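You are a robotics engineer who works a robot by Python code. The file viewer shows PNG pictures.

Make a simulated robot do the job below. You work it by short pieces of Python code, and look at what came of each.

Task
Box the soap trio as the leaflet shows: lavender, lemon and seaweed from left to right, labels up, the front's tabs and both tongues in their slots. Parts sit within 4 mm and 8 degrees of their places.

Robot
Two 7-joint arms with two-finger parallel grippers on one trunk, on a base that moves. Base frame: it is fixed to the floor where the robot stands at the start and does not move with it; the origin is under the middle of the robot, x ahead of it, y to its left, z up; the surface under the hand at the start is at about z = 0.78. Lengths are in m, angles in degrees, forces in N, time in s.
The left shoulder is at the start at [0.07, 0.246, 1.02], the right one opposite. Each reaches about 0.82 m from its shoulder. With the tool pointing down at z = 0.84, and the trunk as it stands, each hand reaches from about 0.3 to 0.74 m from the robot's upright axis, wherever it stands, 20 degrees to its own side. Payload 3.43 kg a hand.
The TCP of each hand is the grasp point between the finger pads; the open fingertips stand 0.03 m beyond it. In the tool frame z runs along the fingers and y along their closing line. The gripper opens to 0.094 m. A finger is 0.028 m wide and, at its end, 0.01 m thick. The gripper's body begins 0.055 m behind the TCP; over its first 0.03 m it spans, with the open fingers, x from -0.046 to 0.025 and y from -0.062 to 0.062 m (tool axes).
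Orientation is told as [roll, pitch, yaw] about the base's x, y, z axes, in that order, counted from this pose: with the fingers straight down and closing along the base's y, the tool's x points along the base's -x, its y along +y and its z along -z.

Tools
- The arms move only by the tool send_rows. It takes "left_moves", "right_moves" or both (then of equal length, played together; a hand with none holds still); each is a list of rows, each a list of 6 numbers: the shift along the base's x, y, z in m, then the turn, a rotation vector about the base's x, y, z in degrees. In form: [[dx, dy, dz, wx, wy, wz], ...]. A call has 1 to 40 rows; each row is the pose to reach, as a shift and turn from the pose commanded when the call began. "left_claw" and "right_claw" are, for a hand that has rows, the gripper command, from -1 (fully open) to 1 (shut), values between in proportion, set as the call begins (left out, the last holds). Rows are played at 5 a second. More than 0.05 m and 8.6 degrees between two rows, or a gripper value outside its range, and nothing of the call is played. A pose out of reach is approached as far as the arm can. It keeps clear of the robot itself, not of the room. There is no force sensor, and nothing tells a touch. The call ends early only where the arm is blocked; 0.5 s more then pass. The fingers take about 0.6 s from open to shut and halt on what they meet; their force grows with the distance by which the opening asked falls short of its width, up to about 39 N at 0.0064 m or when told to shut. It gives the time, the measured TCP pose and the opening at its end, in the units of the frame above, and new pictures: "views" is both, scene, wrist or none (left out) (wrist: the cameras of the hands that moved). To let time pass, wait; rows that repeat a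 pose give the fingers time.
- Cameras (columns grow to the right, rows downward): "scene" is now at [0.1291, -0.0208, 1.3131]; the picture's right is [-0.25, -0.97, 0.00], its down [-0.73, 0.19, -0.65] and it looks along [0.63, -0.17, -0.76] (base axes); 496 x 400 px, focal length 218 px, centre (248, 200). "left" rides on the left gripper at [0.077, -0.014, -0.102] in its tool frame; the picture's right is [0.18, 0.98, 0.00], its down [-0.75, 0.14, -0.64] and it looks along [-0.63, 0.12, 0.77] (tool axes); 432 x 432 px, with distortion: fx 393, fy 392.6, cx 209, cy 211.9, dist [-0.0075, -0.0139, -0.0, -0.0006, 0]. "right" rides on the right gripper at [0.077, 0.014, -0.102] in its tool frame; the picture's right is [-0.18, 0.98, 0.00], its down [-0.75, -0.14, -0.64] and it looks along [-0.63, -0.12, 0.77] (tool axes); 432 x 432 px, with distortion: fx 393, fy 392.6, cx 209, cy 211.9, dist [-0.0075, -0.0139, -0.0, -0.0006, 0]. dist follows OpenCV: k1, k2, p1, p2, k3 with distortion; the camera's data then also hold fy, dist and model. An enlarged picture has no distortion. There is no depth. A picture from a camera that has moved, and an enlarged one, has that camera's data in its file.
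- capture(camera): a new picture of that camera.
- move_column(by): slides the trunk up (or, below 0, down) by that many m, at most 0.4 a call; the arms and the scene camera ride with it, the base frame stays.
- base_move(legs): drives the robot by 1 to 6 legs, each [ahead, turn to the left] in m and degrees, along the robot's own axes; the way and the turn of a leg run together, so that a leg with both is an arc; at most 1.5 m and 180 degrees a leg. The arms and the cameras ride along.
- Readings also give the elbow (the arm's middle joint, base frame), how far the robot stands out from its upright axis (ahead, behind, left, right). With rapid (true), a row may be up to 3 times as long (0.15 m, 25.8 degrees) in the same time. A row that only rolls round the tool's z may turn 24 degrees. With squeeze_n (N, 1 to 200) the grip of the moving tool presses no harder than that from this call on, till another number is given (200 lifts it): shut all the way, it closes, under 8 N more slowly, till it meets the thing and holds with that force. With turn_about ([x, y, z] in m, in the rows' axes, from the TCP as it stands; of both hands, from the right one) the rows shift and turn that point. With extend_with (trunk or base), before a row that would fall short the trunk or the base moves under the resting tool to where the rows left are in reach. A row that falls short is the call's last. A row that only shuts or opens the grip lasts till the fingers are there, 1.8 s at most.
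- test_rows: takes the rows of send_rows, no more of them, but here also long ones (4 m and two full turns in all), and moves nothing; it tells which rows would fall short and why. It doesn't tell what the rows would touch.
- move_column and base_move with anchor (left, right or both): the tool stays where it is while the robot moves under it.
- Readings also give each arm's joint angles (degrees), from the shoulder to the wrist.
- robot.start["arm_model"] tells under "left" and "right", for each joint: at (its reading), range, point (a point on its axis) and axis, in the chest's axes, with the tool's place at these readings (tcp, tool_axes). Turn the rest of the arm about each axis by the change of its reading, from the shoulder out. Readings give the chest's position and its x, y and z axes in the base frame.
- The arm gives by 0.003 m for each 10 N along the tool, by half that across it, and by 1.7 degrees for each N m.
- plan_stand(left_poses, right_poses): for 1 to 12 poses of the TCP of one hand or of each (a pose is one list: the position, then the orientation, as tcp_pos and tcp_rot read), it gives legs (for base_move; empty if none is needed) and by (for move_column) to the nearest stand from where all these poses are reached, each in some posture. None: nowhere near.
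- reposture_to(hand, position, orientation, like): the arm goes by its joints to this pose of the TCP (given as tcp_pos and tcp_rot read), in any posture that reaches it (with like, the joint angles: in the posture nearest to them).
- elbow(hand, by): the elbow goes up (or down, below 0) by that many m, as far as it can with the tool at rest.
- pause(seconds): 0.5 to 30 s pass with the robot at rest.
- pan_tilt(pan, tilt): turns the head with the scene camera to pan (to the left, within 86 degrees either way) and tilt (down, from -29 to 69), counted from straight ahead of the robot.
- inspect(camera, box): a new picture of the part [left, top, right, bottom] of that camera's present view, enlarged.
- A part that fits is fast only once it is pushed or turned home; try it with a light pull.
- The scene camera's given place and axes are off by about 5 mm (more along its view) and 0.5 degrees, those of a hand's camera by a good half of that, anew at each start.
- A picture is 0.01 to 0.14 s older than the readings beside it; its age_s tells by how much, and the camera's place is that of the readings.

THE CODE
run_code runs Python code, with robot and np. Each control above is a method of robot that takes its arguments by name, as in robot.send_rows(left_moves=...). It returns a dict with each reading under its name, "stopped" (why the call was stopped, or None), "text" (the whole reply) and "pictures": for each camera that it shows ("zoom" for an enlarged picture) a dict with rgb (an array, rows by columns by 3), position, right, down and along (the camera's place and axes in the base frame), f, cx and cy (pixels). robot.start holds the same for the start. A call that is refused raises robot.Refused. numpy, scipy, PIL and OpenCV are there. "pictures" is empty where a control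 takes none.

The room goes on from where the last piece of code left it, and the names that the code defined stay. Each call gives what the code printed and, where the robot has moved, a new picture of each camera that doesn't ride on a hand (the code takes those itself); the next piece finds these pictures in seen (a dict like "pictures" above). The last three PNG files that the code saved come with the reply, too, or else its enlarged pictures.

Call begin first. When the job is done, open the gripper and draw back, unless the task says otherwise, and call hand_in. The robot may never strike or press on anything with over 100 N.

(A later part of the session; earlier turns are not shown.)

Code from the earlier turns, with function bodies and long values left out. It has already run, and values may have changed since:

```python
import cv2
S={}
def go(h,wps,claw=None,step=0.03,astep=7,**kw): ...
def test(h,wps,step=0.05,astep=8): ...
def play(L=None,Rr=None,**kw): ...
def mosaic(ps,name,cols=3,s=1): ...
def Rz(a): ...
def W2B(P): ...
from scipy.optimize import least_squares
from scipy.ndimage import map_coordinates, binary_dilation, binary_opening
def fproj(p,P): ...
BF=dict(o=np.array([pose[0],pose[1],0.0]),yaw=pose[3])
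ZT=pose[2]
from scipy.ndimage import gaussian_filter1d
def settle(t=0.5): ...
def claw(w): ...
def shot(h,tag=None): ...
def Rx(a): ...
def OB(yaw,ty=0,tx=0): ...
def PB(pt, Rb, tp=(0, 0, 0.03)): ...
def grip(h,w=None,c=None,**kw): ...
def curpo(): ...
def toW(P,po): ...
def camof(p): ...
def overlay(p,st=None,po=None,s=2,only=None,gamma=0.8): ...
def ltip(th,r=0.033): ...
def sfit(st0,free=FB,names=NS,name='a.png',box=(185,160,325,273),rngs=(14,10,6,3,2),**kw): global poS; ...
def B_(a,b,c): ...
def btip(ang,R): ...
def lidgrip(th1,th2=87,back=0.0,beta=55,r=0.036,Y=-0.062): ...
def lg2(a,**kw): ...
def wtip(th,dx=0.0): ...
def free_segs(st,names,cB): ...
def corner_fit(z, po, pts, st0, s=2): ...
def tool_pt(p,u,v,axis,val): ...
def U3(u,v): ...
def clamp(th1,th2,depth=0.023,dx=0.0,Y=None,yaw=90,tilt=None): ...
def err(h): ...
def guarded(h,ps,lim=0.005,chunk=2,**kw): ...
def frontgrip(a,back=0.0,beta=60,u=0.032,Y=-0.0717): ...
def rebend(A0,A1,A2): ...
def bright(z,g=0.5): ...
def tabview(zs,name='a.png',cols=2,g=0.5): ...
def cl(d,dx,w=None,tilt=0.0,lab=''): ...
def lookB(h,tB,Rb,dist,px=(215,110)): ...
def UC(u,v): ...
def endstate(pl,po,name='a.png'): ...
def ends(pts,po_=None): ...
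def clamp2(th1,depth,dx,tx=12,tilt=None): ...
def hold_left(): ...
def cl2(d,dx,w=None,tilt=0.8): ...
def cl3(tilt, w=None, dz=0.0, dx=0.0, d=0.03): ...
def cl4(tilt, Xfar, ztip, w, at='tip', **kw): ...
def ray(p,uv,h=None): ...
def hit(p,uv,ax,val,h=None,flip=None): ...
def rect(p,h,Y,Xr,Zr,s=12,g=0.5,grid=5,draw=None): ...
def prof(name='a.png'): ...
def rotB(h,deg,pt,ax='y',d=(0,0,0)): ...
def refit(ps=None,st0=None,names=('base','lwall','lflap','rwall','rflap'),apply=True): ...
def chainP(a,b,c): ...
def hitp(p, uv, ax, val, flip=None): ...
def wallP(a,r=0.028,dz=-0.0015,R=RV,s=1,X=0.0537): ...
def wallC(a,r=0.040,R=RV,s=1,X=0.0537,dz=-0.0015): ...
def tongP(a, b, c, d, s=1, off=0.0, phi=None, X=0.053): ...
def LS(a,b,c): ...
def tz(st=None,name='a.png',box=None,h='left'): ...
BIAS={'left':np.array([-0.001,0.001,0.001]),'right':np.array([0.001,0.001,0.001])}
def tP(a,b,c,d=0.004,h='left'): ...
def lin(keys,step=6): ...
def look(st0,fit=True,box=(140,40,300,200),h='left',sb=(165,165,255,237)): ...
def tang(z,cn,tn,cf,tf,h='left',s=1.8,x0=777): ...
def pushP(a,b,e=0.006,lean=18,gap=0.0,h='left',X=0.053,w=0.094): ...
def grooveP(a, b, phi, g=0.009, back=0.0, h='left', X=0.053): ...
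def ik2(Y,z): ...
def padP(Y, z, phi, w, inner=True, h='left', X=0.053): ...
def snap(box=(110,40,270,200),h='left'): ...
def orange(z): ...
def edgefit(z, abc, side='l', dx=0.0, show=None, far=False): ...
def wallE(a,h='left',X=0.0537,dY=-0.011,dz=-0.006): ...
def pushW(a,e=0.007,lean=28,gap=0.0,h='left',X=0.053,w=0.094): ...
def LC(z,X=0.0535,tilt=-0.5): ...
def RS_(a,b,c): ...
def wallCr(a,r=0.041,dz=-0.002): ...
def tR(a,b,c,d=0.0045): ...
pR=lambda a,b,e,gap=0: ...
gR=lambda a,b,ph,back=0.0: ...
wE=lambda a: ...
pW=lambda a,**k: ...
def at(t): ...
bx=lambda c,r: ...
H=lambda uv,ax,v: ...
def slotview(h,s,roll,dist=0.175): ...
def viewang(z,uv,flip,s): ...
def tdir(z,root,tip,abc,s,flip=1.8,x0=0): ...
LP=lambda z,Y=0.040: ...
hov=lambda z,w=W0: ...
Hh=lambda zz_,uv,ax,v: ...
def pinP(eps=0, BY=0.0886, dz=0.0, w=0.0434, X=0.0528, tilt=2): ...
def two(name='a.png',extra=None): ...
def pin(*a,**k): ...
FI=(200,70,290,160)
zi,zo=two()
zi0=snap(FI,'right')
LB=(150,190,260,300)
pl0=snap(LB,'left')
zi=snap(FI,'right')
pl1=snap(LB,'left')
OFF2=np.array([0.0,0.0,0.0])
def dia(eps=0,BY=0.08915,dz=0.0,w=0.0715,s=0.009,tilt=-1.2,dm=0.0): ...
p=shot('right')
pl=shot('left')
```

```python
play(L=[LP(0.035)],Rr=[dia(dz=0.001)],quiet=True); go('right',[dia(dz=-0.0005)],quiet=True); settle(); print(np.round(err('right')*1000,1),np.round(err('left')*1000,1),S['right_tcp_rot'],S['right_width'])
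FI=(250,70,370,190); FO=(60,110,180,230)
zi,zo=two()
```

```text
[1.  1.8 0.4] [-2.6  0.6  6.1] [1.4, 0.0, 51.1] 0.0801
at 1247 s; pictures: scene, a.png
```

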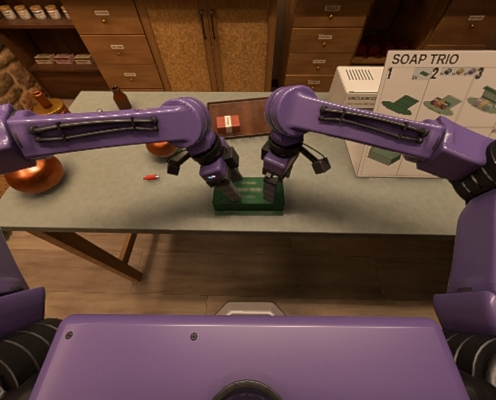

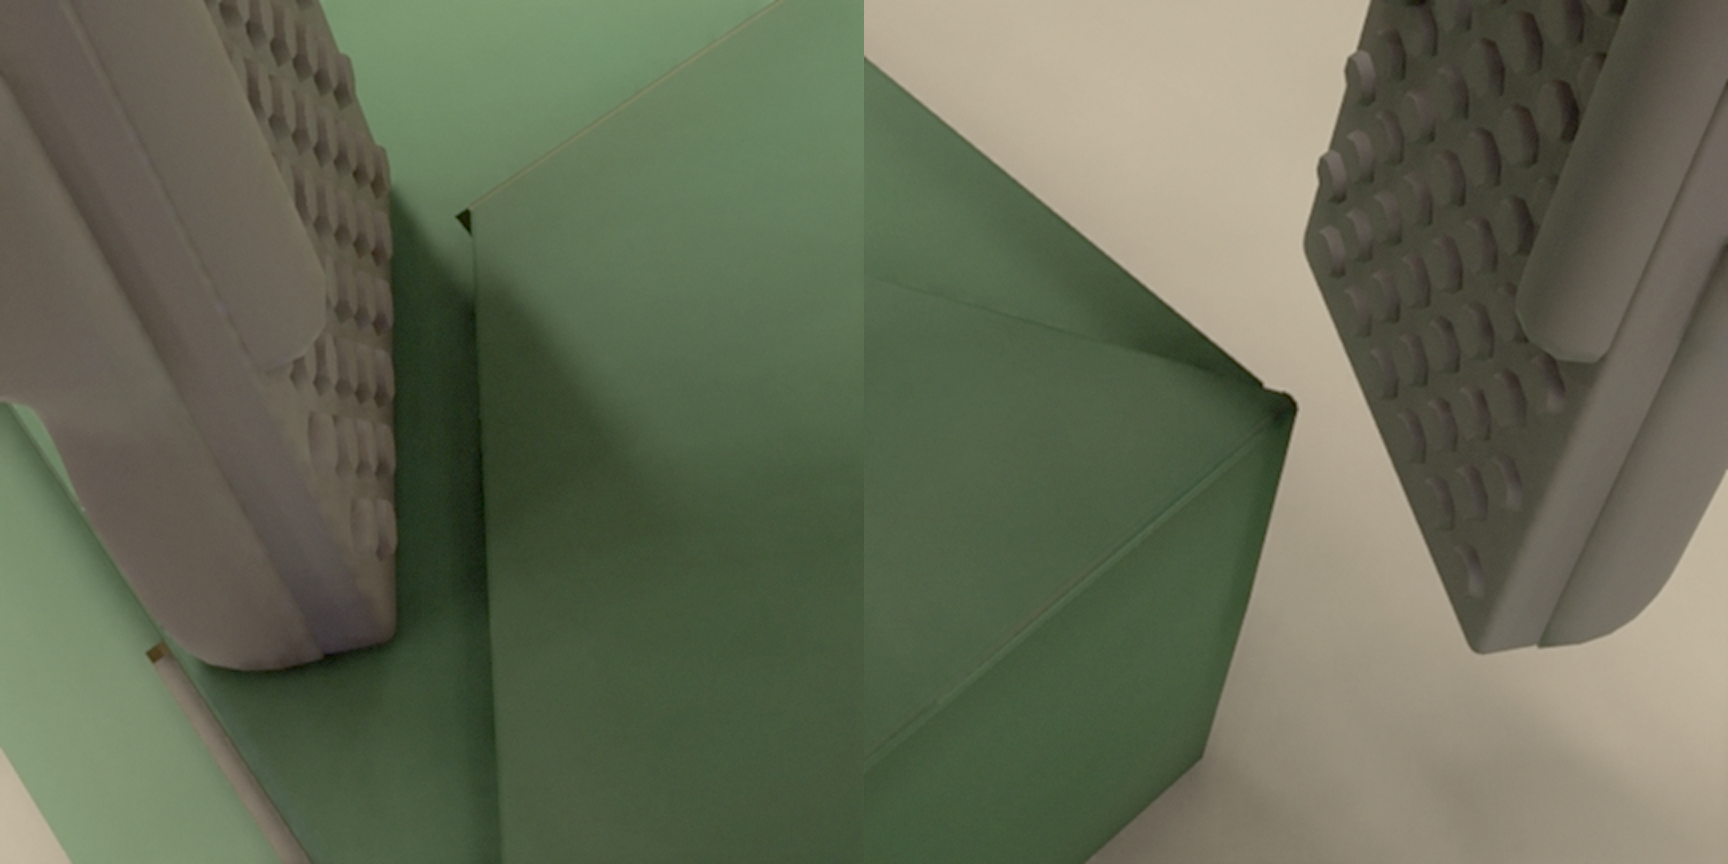

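```python
k=2
m_=np.array([0.867,-0.499,0]); e_=np.array([-0.499,-0.867,0])
pts={'pad1a':Hh(zi,(395,630),2,0.040),'pad1b':Hh(zi,(391,190),2,0.040),'edgeC':Hh(zi,(471,212),2,0.04135),'edge2':Hh(zi,(490,630),2,0.04135),'edge3':Hh(zi,(500,850),2,0.04135),'slotc':Hh(zi,(455,216),2,0.03975),
'corner':Hh(zo,(1298-864,408),2,0.0406),'pad2a':Hh(zo,(1476-864,650),2,0.0382),'pad2b':Hh(zo,(1304-864,246),2,0.0382),'wallfoot':Hh(zo,(1202-864,757),2,-0.00075)}
for n,v in pts.items(): print(n,v,'m %.1f e %.1f'%(v@m_,v@e_))
```

```text
pad1a [ 19.7 -65.   40. ] m 49.5 e 46.5
pad1b [ 32.8 -42.7  40. ] m 49.7 e 20.7
edgeC [ 35.1 -47.7  41.3] m 54.2 e 23.8
edge2 [ 23.1 -68.8  41.3] m 54.4 e 48.1
edge3 [ 17.8 -78.2  41.3] m 54.5 e 58.9
slotc [ 34.6 -46.3  39.8] m 53.1 e 22.9
corner [ 92.9 -90.8  40.6] m 125.9 e 32.4
pad2a [  89.8 -106.    38.2] m 130.8 e 47.1
pad2b [103.1 -82.7  38.2] m 130.7 e 20.3
wallfoot [ 92.8 -90.4  -0.8] m 125.6 e 32.1
at 1247 s; pictures: none, as the robot has not moved
```

```python
go('right',[dia(dz=-0.001)],quiet=True)
grip('right',w=0.069,squeeze_n=16); print(S['right_width'],np.round(err('right')*1000,1))
LB=(150,190,260,300); FI=(230,70,350,190); FO=(70,110,190,230)
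zi0=snap(FI,'right'); zo0=snap(FO,'right'); pl0=snap(LB,'left')
play(Rr=[dia(0,BY=0.0887,dz=-0.0008),dia(2,BY=0.0885,dz=-0.0007),dia(4,BY=0.0885,dz=-0.0007)],quiet=True); print(S['right_width'],np.round(err('right')*1000,1),S['right_tcp_rot'])
zi=snap(FI,'right'); zo=snap(FO,'right'); pl1=snap(LB,'left')
big=lambda L,n='b.png',c=3,s=640: mosaic([cv2.resize(bright(x,0.55),(s,s),interpolation=cv2.INTER_CUBIC) for x in L],n,c)
big((zi0,zo0,pl0,zi,zo,pl1))
```

```text
right pos [0.4644, -0.1404, 0.8497] err mm [1.1 1.8 1. ] rot [1.6, 0.0, 51.1] w 0.0709 t 1248.1
0.0709 [0.8 2.  1. ]
0.0709 [ 2.2  1.4 -0.6] [2.9, -3.2, 51.2]
at 1249 s; pictures: scene, b.png
```

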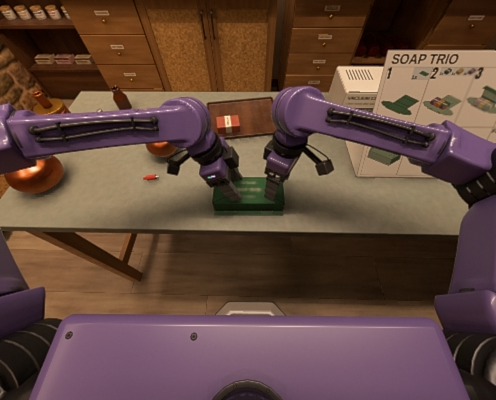

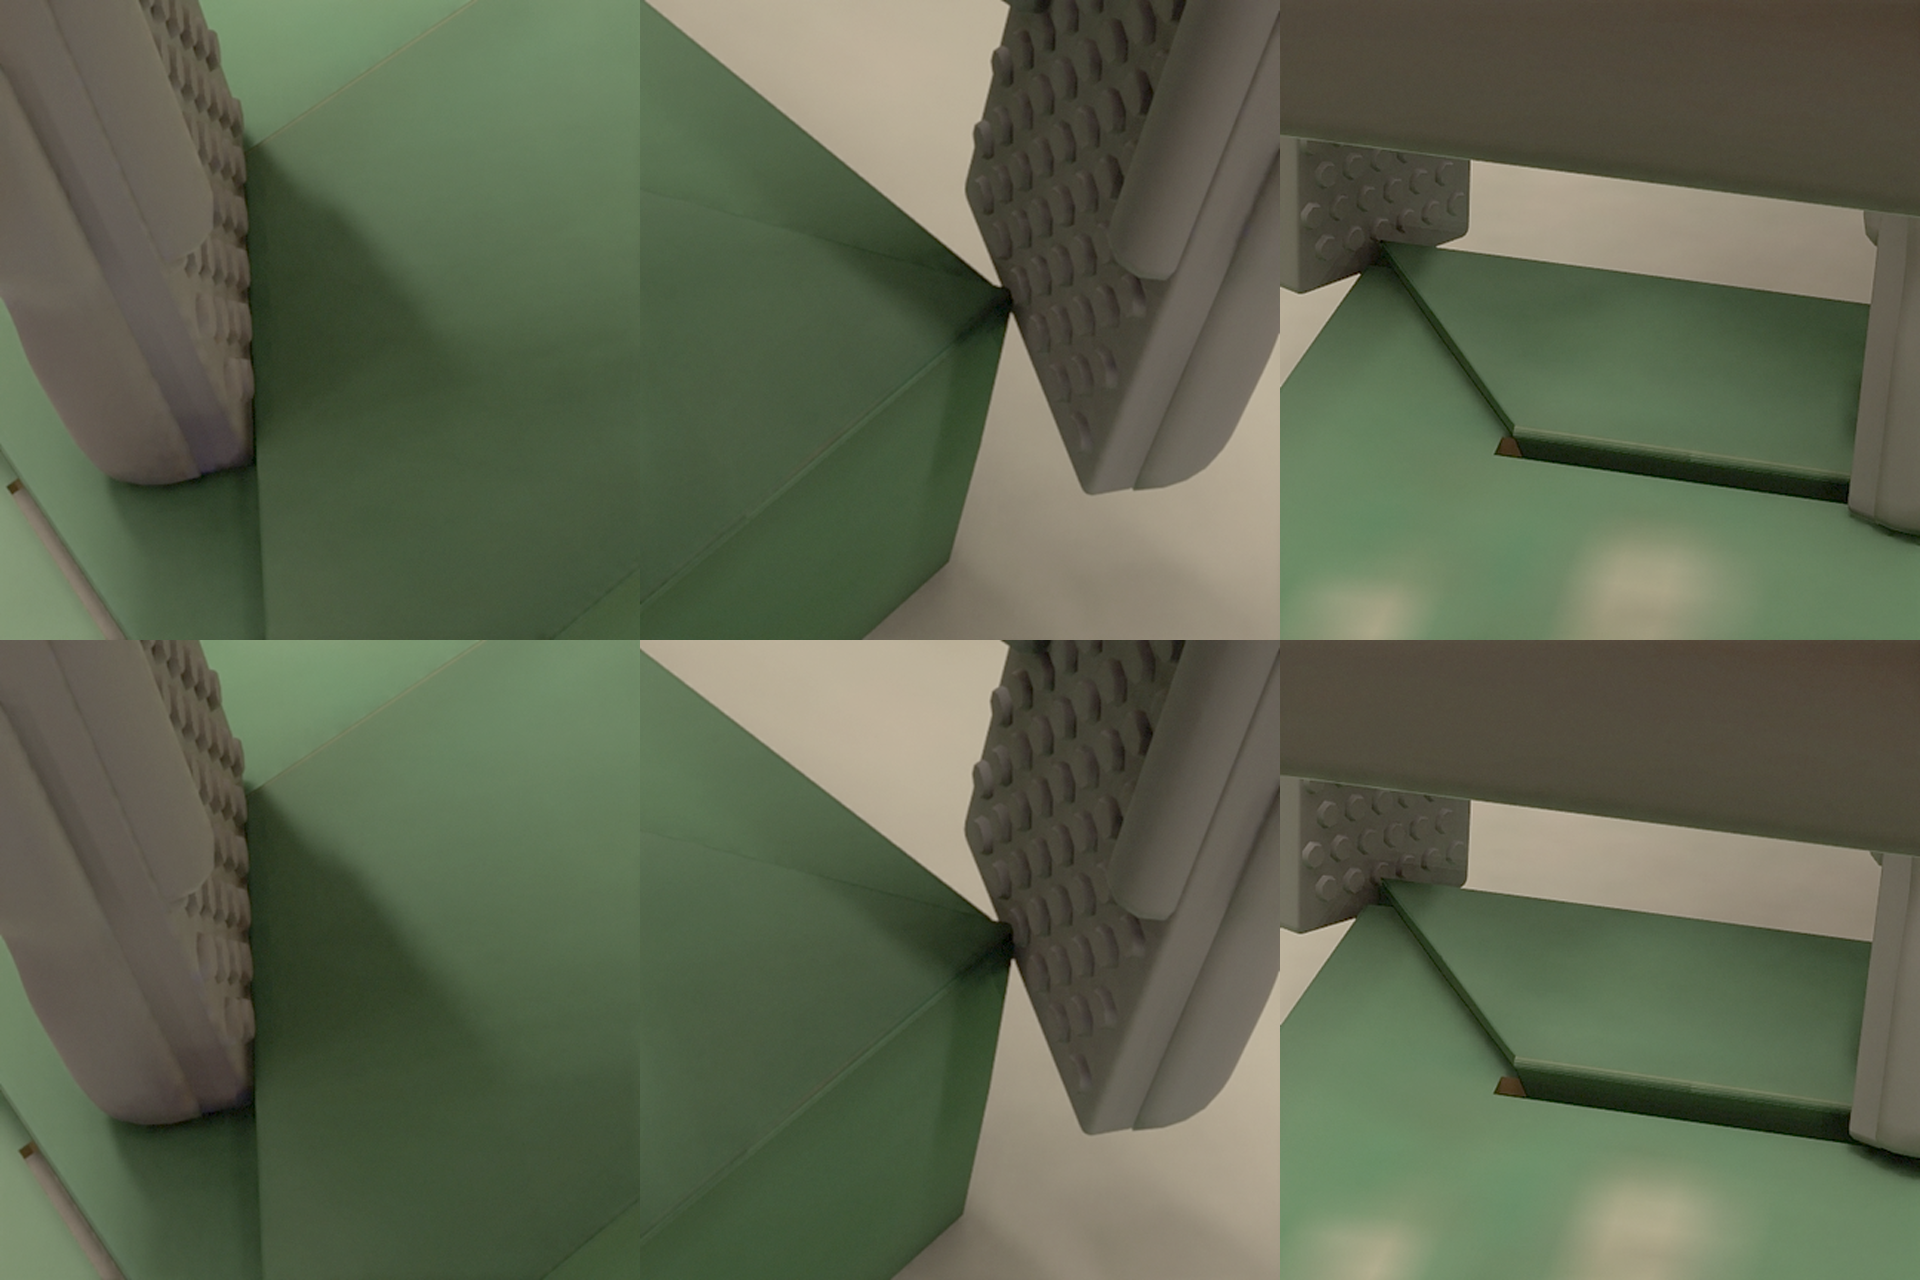

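```python
Q0=camof(pl0); O0=W2B(np.array(Q0['position']))-[0,0,ZT]; print(O0*1000)
def lprof(z,Y,zr,Xr):
    # mean profile along X of the plane |Y|=Y, as heights
    zs=np.arange(zr[0],zr[1],0.02); xs=np.linspace(*Xr,60); X,Z=np.meshgrid(xs,zs)
    uv=fproj(Q0,toW(np.stack([X/1000,np.full_like(X,-Y/1000),Z/1000],-1).reshape(-1,3),curpo())).reshape(X.shape+(2,))
    g=np.asarray(z['rgb']).astype(float).sum(2)
    return zs,map_coordinates(g,[uv[...,1],uv[...,0]],order=1).mean(1)
def edges(z):
    out=[]
    zs,pr=lprof(z,45.0,(36,54),(44,66)); d=gaussian_filter1d(np.log(pr+10),4,order=1)
    i=np.argmin(d[zs<42]); j=np.argmax(np.where(zs>zs[i]+0.5,d,-9)); out+=[zs[i],zs[j]]
    zs,pr=lprof(z,89.15,(38,46),(55,76)); d=gaussian_filter1d(np.log(pr+10),4,order=1); out.append(zs[np.argmax(d)])
    return np.array(out)
E0=edges(pl0); print(E0,edges(pl1))
def appz(Y,z,Yp):
    o=O0*1000; return o[2]+(z-o[2])*(o[1]+Yp)/(o[1]+Y)
def model(BY,eps):
    e=np.radians(eps); Bz=-0.75+np.sqrt(41.5**2-(BY-89)**2); C=np.array([BY-41.9*np.cos(e),Bz+41.9*np.sin(e)])
    K=C+0.75*np.array([-np.cos(e),np.sin(e)]); Bt=np.array([BY+0.3,Bz+0.7])
    return np.array([appz(*K,45.0),appz(*Bt,89.15)]),C
REF=(89.15,0.0)
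def gauge(z,pr=True):
    E=edges(z); dE=E-E0; dE=dE[1:]-dE[0]
    x=least_squares(lambda x: model(*x)[0]-model(*REF)[0]-dE,[89,3]).x; C=model(*x)[1]
    from scipy.optimize import brentq
    lean=brentq(lambda l: (C[0]+0.75/np.cos(l)-(C[1]-(39.75 if l>0 else 38.25))*np.tan(l))-48.6,-0.6,1.2)
    if pr: print('slot shift %.2f BY %.2f eps %.1f C'%(E[0]-E0[0],x[0],x[1]),np.round(C,2),'crease if on the edge %.1f'%(90+x[1]-np.degrees(lean)))
    return x,C
gauge(pl0);gauge(pl1)
import matplotlib
```

```text
[ 37.5503 143.9524 138.3531]
[40.12 42.14 41.92] [40.18 43.1  42.22]
slot shift 0.00 BY 89.15 eps -0.0 C [47.25 40.75] crease if on the edge 103.1
slot shift 0.06 BY 89.75 eps 0.8 C [47.85 41.34] crease if on the edge 90.8
Traceback (most recent call last):
  File "code229", line 30, in <module>
    import matplotlib
ModuleNotFoundError: No module named 'matplotlib'
at 1249 s; pictures: none, as the robot has not moved
```

```python
def cen(zs,d,i,w=14):
    s=slice(max(i-w,0),i+w+1); ww=np.clip(np.abs(d[s])-0.3*abs(d[i]),0,None)*(np.sign(d[s])==np.sign(d[i])); return (zs[s]*ww).sum()/ww.sum()
def edges(z):
    out=[]
    zs,pr=lprof(z,45.0,(36,56),(46,66)); d=gaussian_filter1d(pr,3,order=1)
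    i=np.argmin(d[zs<41.5]); j=np.argmax(np.where(zs>zs[i]+0.5,d,-9)); out+=[cen(zs,d,i),cen(zs,d,j)]
    zs,pr=lprof(z,89.15,(38,46),(55,76)); d=gaussian_filter1d(pr,3,order=1); out.append(cen(zs,d,np.argmax(d)))
    return np.array(out)
E0=edges(pl0); print(E0,edges(pl1)); gauge(pl1)
play(Rr=[dia(5,BY=0.088,dz=-0.0003),dia(7,BY=0.088,dz=0.0)],quiet=True); print(S['right_width'],np.round(err('right')*1000,1),S['right_tcp_rot'])
zi2=snap(FI,'right'); zo2=snap(FO,'right'); pl2=snap(LB,'left'); print(edges(pl2)); gauge(pl2)
big((zi,zo,pl1,zi2,zo2,pl2))
```

```text
[40.0507 43.0982 41.9607] [40.1188 44.0746 42.2577]
slot shift 0.07 BY 89.72 eps 0.8 C [47.82 41.36] crease if on the edge 91.4
0.071 [ 2.2 -0.   0. ] [4.5, -6.0, 51.2]
[40.0897 46.2553 42.2459]
slot shift 0.04 BY 89.76 eps 3.8 C [47.95 43.49] crease if on the edge 92.2
at 1250 s; pictures: scene, b.png
```

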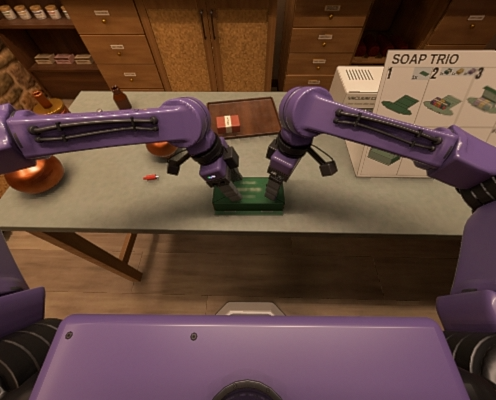

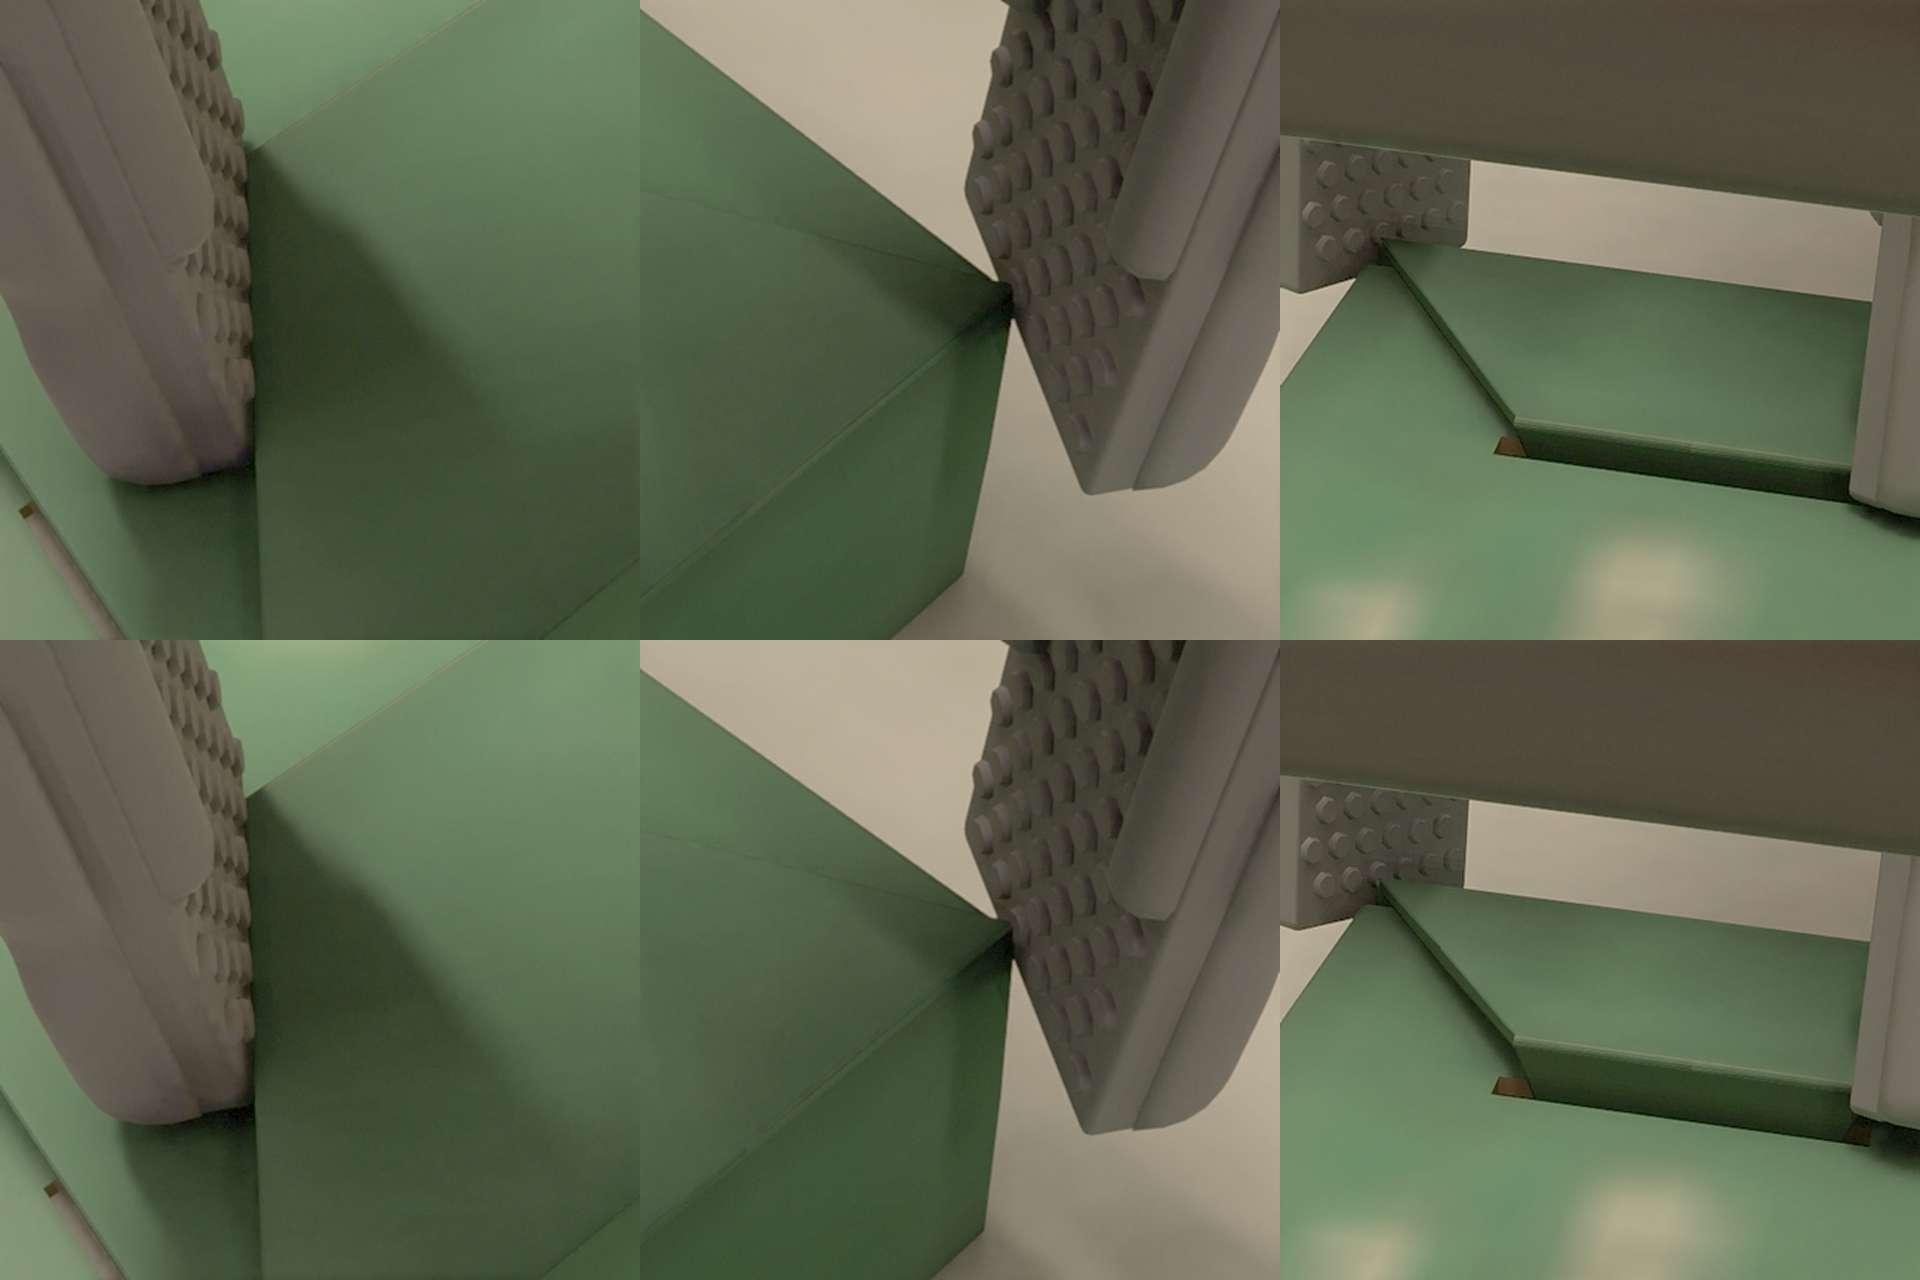

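```python
play(Rr=[dia(7.7,BY=0.088,dz=0.0008,tilt=-1.6),dia(8.5,BY=0.088,dz=0.0016,tilt=-2)],quiet=True); print(S['right_width'],np.round(err('right')*1000,1),S['right_tcp_rot'])
pl3=snap(LB,'left'); zi3=snap(FI,'right'); zo3=snap(FO,'right'); print(edges(pl3)); gauge(pl3)
big((zi2,zo2,pl2,zi3,zo3,pl3))
```

```text
0.0711 [ 2.8  1.1 -1. ] [6.1, -7.3, 51.0]
[40.1977 48.7462 42.5281]
slot shift 0.15 BY 90.21 eps 6.6 C [48.59 45.56] crease if on the edge 89.3
at 1251 s; pictures: scene, b.png
```

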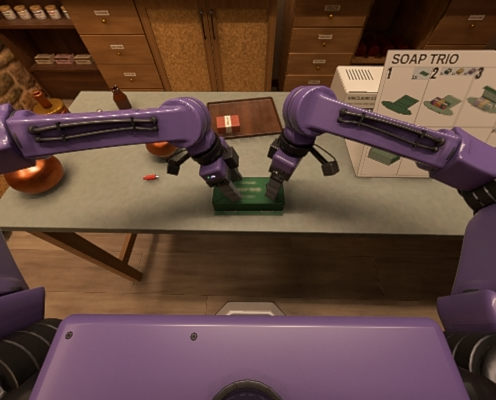

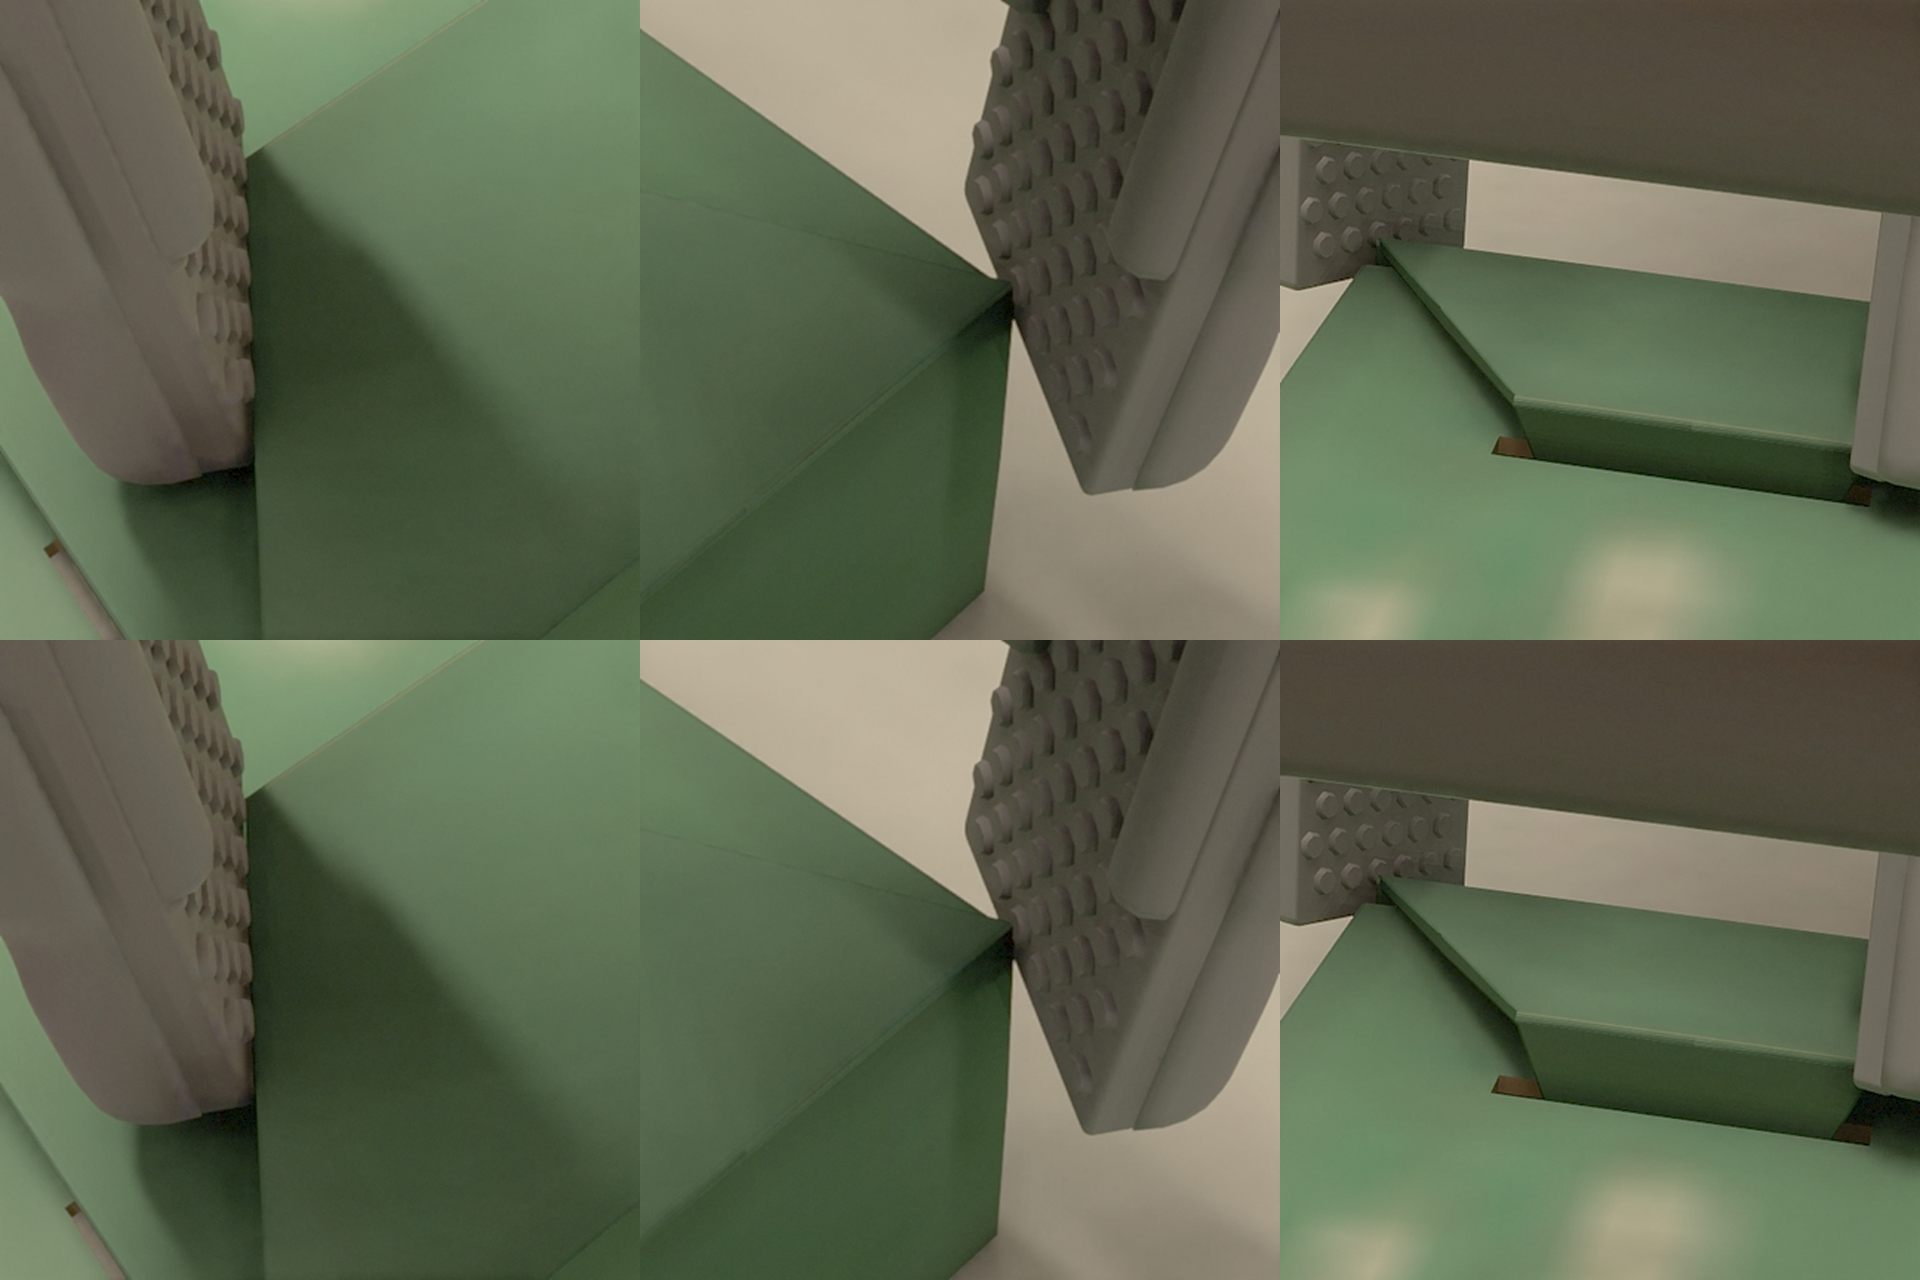

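```python
def walllean(z,X=0.0938):
    im=np.asarray(z['rgb']).astype(float)[::-1,::-1]; g=im[...,0]; n=im.shape[0]; P=[]
    for v in range(int(n*0.55),int(n*0.84),2):
        row=g[v]; s=slice(int(n*0.40),int(n*0.66)); d=gaussian_filter1d(row,1,order=1)[s]; i=np.argmax(d); w=np.clip(d[max(i-3,0):i+4],0,None)
        P.append((s.start+(np.arange(max(i-3,0),max(i-3,0)+len(w))*w).sum()/w.sum(),v))
    P=np.array(P); c=np.polyfit(P[:,1],P[:,0],1)
    for _ in range(3):
        r=P[:,0]-np.polyval(c,P[:,1]); ok=np.abs(r)<max(0.6,2*np.median(np.abs(r))); c=np.polyfit(P[ok,1],P[ok,0],1)
    Q=[]
    for v in (n*0.5,n*0.9):
        o,d=ray(z,(n-1-np.polyval(c,v),n-1-v),'right'); Q.append((o+d*(X-o[0])/d[0])*1000)
    d=Q[0]-Q[1]; l=np.degrees(np.arctan2(-d[1],d[2])); print('lean out %.2f  BY %.2f'%(l,89+41.5*np.sin(np.radians(l))),np.round(Q,1).tolist(),ok.sum()); return l
for z in (zo0,zo,zo2,zo3): walllean(z)
```

```text
lean out -0.28  BY 88.80 [[93.8, -90.6, 39.3], [93.8, -90.8, -1.9]] 56
lean out 0.64  BY 89.46 [[93.8, -89.4, 35.3], [93.8, -89.0, -3.1]] 58
lean out 0.59  BY 89.42 [[93.8, -90.6, 37.1], [93.8, -90.2, 1.4]] 62
lean out 0.95  BY 89.69 [[93.8, -90.1, 39.6], [93.8, -89.5, 4.8]] 63
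at 1251 s; pictures: none, as the robot has not moved
```

```python
play(Rr=[dia(8.5,BY=0.0888,dz=0.0018,tilt=-2),dia(8.5,BY=0.0895,dz=0.0018,tilt=-2)],quiet=True); print(S['right_width'],np.round(err('right')*1000,1),S['right_tcp_rot'])
pl4=snap(LB,'left'); zi4=snap(FI,'right'); zo4=snap(FO,'right'); print(edges(pl4)); gauge(pl4); walllean(zo4)
big((zi3,zo3,pl3,zi4,zo4,pl4))
```

```text
0.0711 [ 3.   2.6 -1.2] [6.4, -7.3, 50.9]
[40.1627 49.0161 42.4649]
slot shift 0.11 BY 90.14 eps 7.1 C [48.55 45.88] crease if on the edge 90.5
lean out 0.72  BY 89.52 [[93.8, -91.7, 39.2], [93.8, -91.3, 5.0]] 63
at 1251 s; pictures: scene, b.png
```

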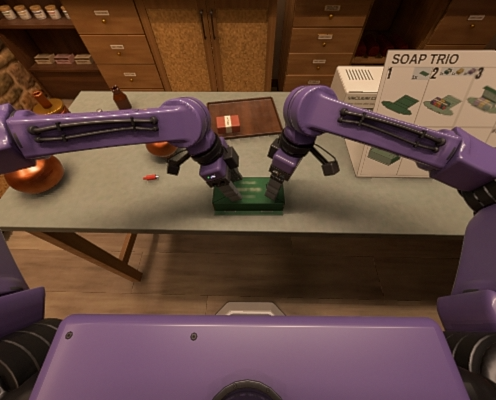

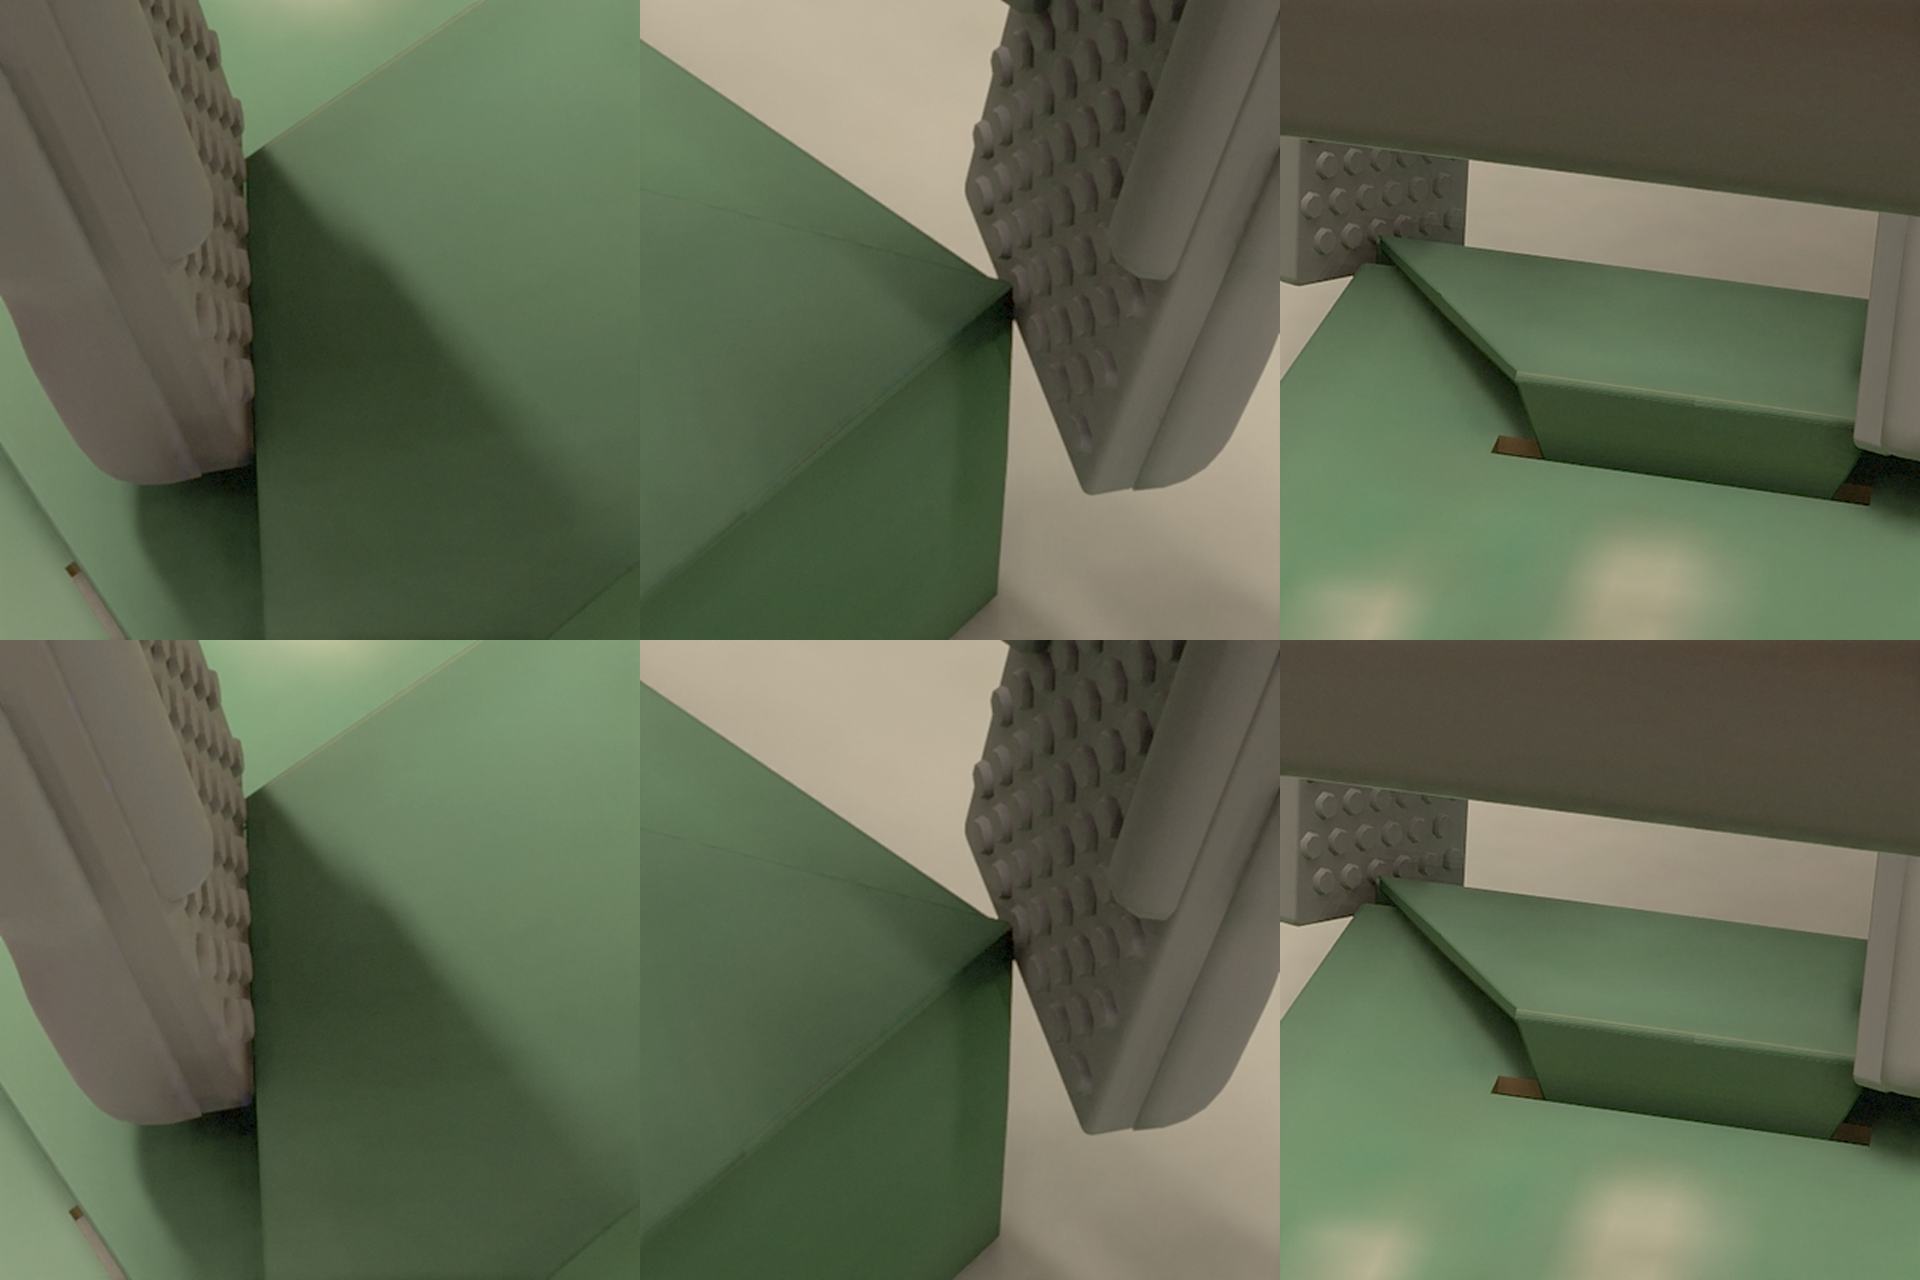

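```python
def crease(x,C):
    from scipy.optimize import brentq
    lean=brentq(lambda l: (C[0]+0.75/np.cos(l)-(C[1]-(39.75 if l>0 else 38.25))*np.tan(l))-48.6,-0.6,1.2); return 90+x[1]-np.degrees(lean)
by=0.0895
for i in range(5):
    by+=0.0008
    play(Rr=[dia(8.5,BY=by,dz=0.0018,tilt=-2)],quiet=True); print('by',round(by,4),S['right_width'],np.round(err('right')*1000,1))
    pl5=snap(LB,'left'); x,C=gauge(pl5)
    if crease(x,C)<81 or S['right_width']<0.0703 or C[1]>48.3: break
zi5=snap(FI,'right'); zo5=snap(FO,'right'); walllean(zo5)
big((zi4,zo4,pl4,zi5,zo5,pl5))
```

```text
by 0.0903 0.071 [ 2.5  2.  -1.1]
slot shift 0.03 BY 90.83 eps 7.3 C [49.26 46.02] crease if on the edge 84.4
by 0.0911 0.071 [ 2.4  1.3 -0.9]
slot shift -0.01 BY 91.83 eps 7.2 C [50.26 45.89] crease if on the edge 75.3
lean out 3.20  BY 91.32 [[93.8, -93.9, 40.6], [93.8, -91.9, 4.7]] 63
at 1253 s; pictures: scene, b.png
```

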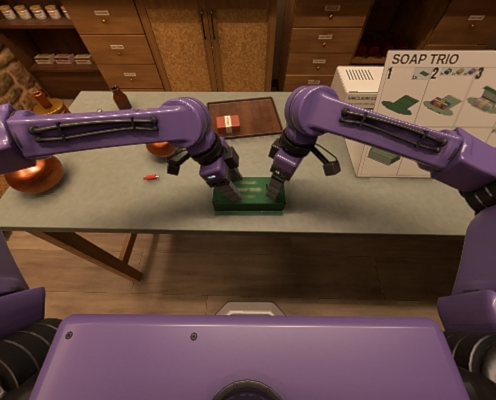

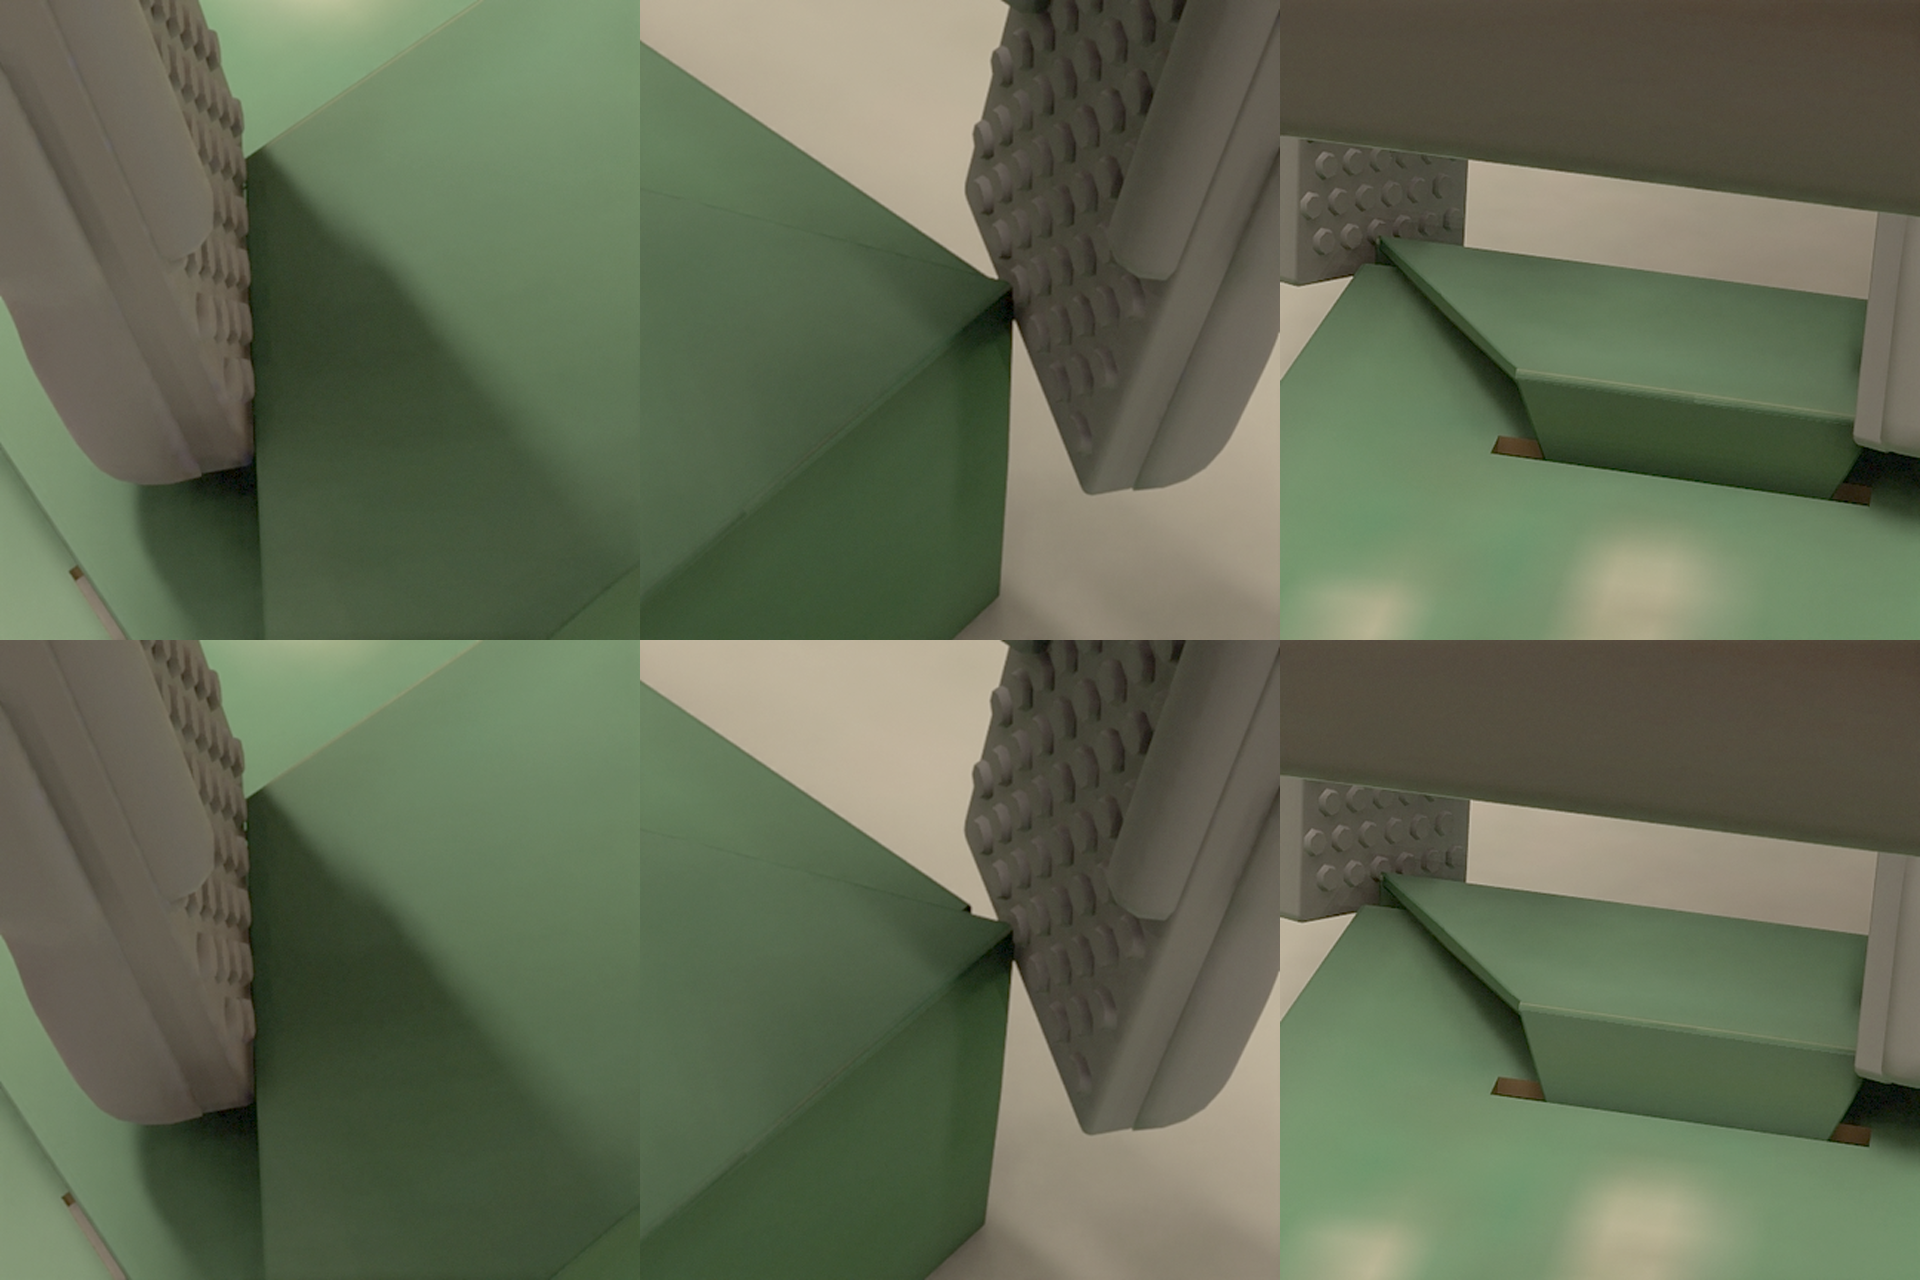

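```python
play(Rr=[dia(8.5,BY=0.0895,dz=0.0018,tilt=-2),dia(8.5,BY=0.088,dz=0.0018,tilt=-2)],quiet=True)
pl6=snap(LB,'left'); gauge(pl6)
play(Rr=[dia(6,BY=0.088,dz=0.001,tilt=-1.8),dia(3,BY=0.0885,dz=0.0003,tilt=-1.5),dia(0,BY=0.0888,dz=-0.0003)],quiet=True); print(S['right_width'],np.round(err('right')*1000,1))
pl7=snap(LB,'left'); gauge(pl7)
grip('right',w=0.08,squeeze_n=200,quiet=True)
go('right',[dia(dz=0.03)],step=0.012,quiet=True); settle()
pl8=snap(LB,'left'); gauge(pl8)
big((pl6,pl7,pl8))
```

```text
slot shift 0.06 BY 91.15 eps 7.1 C [49.57 45.88] crease if on the edge 81.2
0.0709 [2.5 1.  1. ]
Traceback (most recent call last):
  File "code235", line 4, in <module>
    pl7=snap(LB,'left'); gauge(pl7)
                         ~~~~~^^^^^
  File "code229", line 26, in gauge
    lean=brentq(lambda l: (C[0]+0.75/np.cos(l)-(C[1]-(39.75 if l>0 else 38.25))*np.tan(l))-48.6,-0.6,1.2)
ValueError: f(a) and f(b) must have different signs
at 1254 s; pictures: scene, 1911_zoom.png, 1913_zoom.png
```

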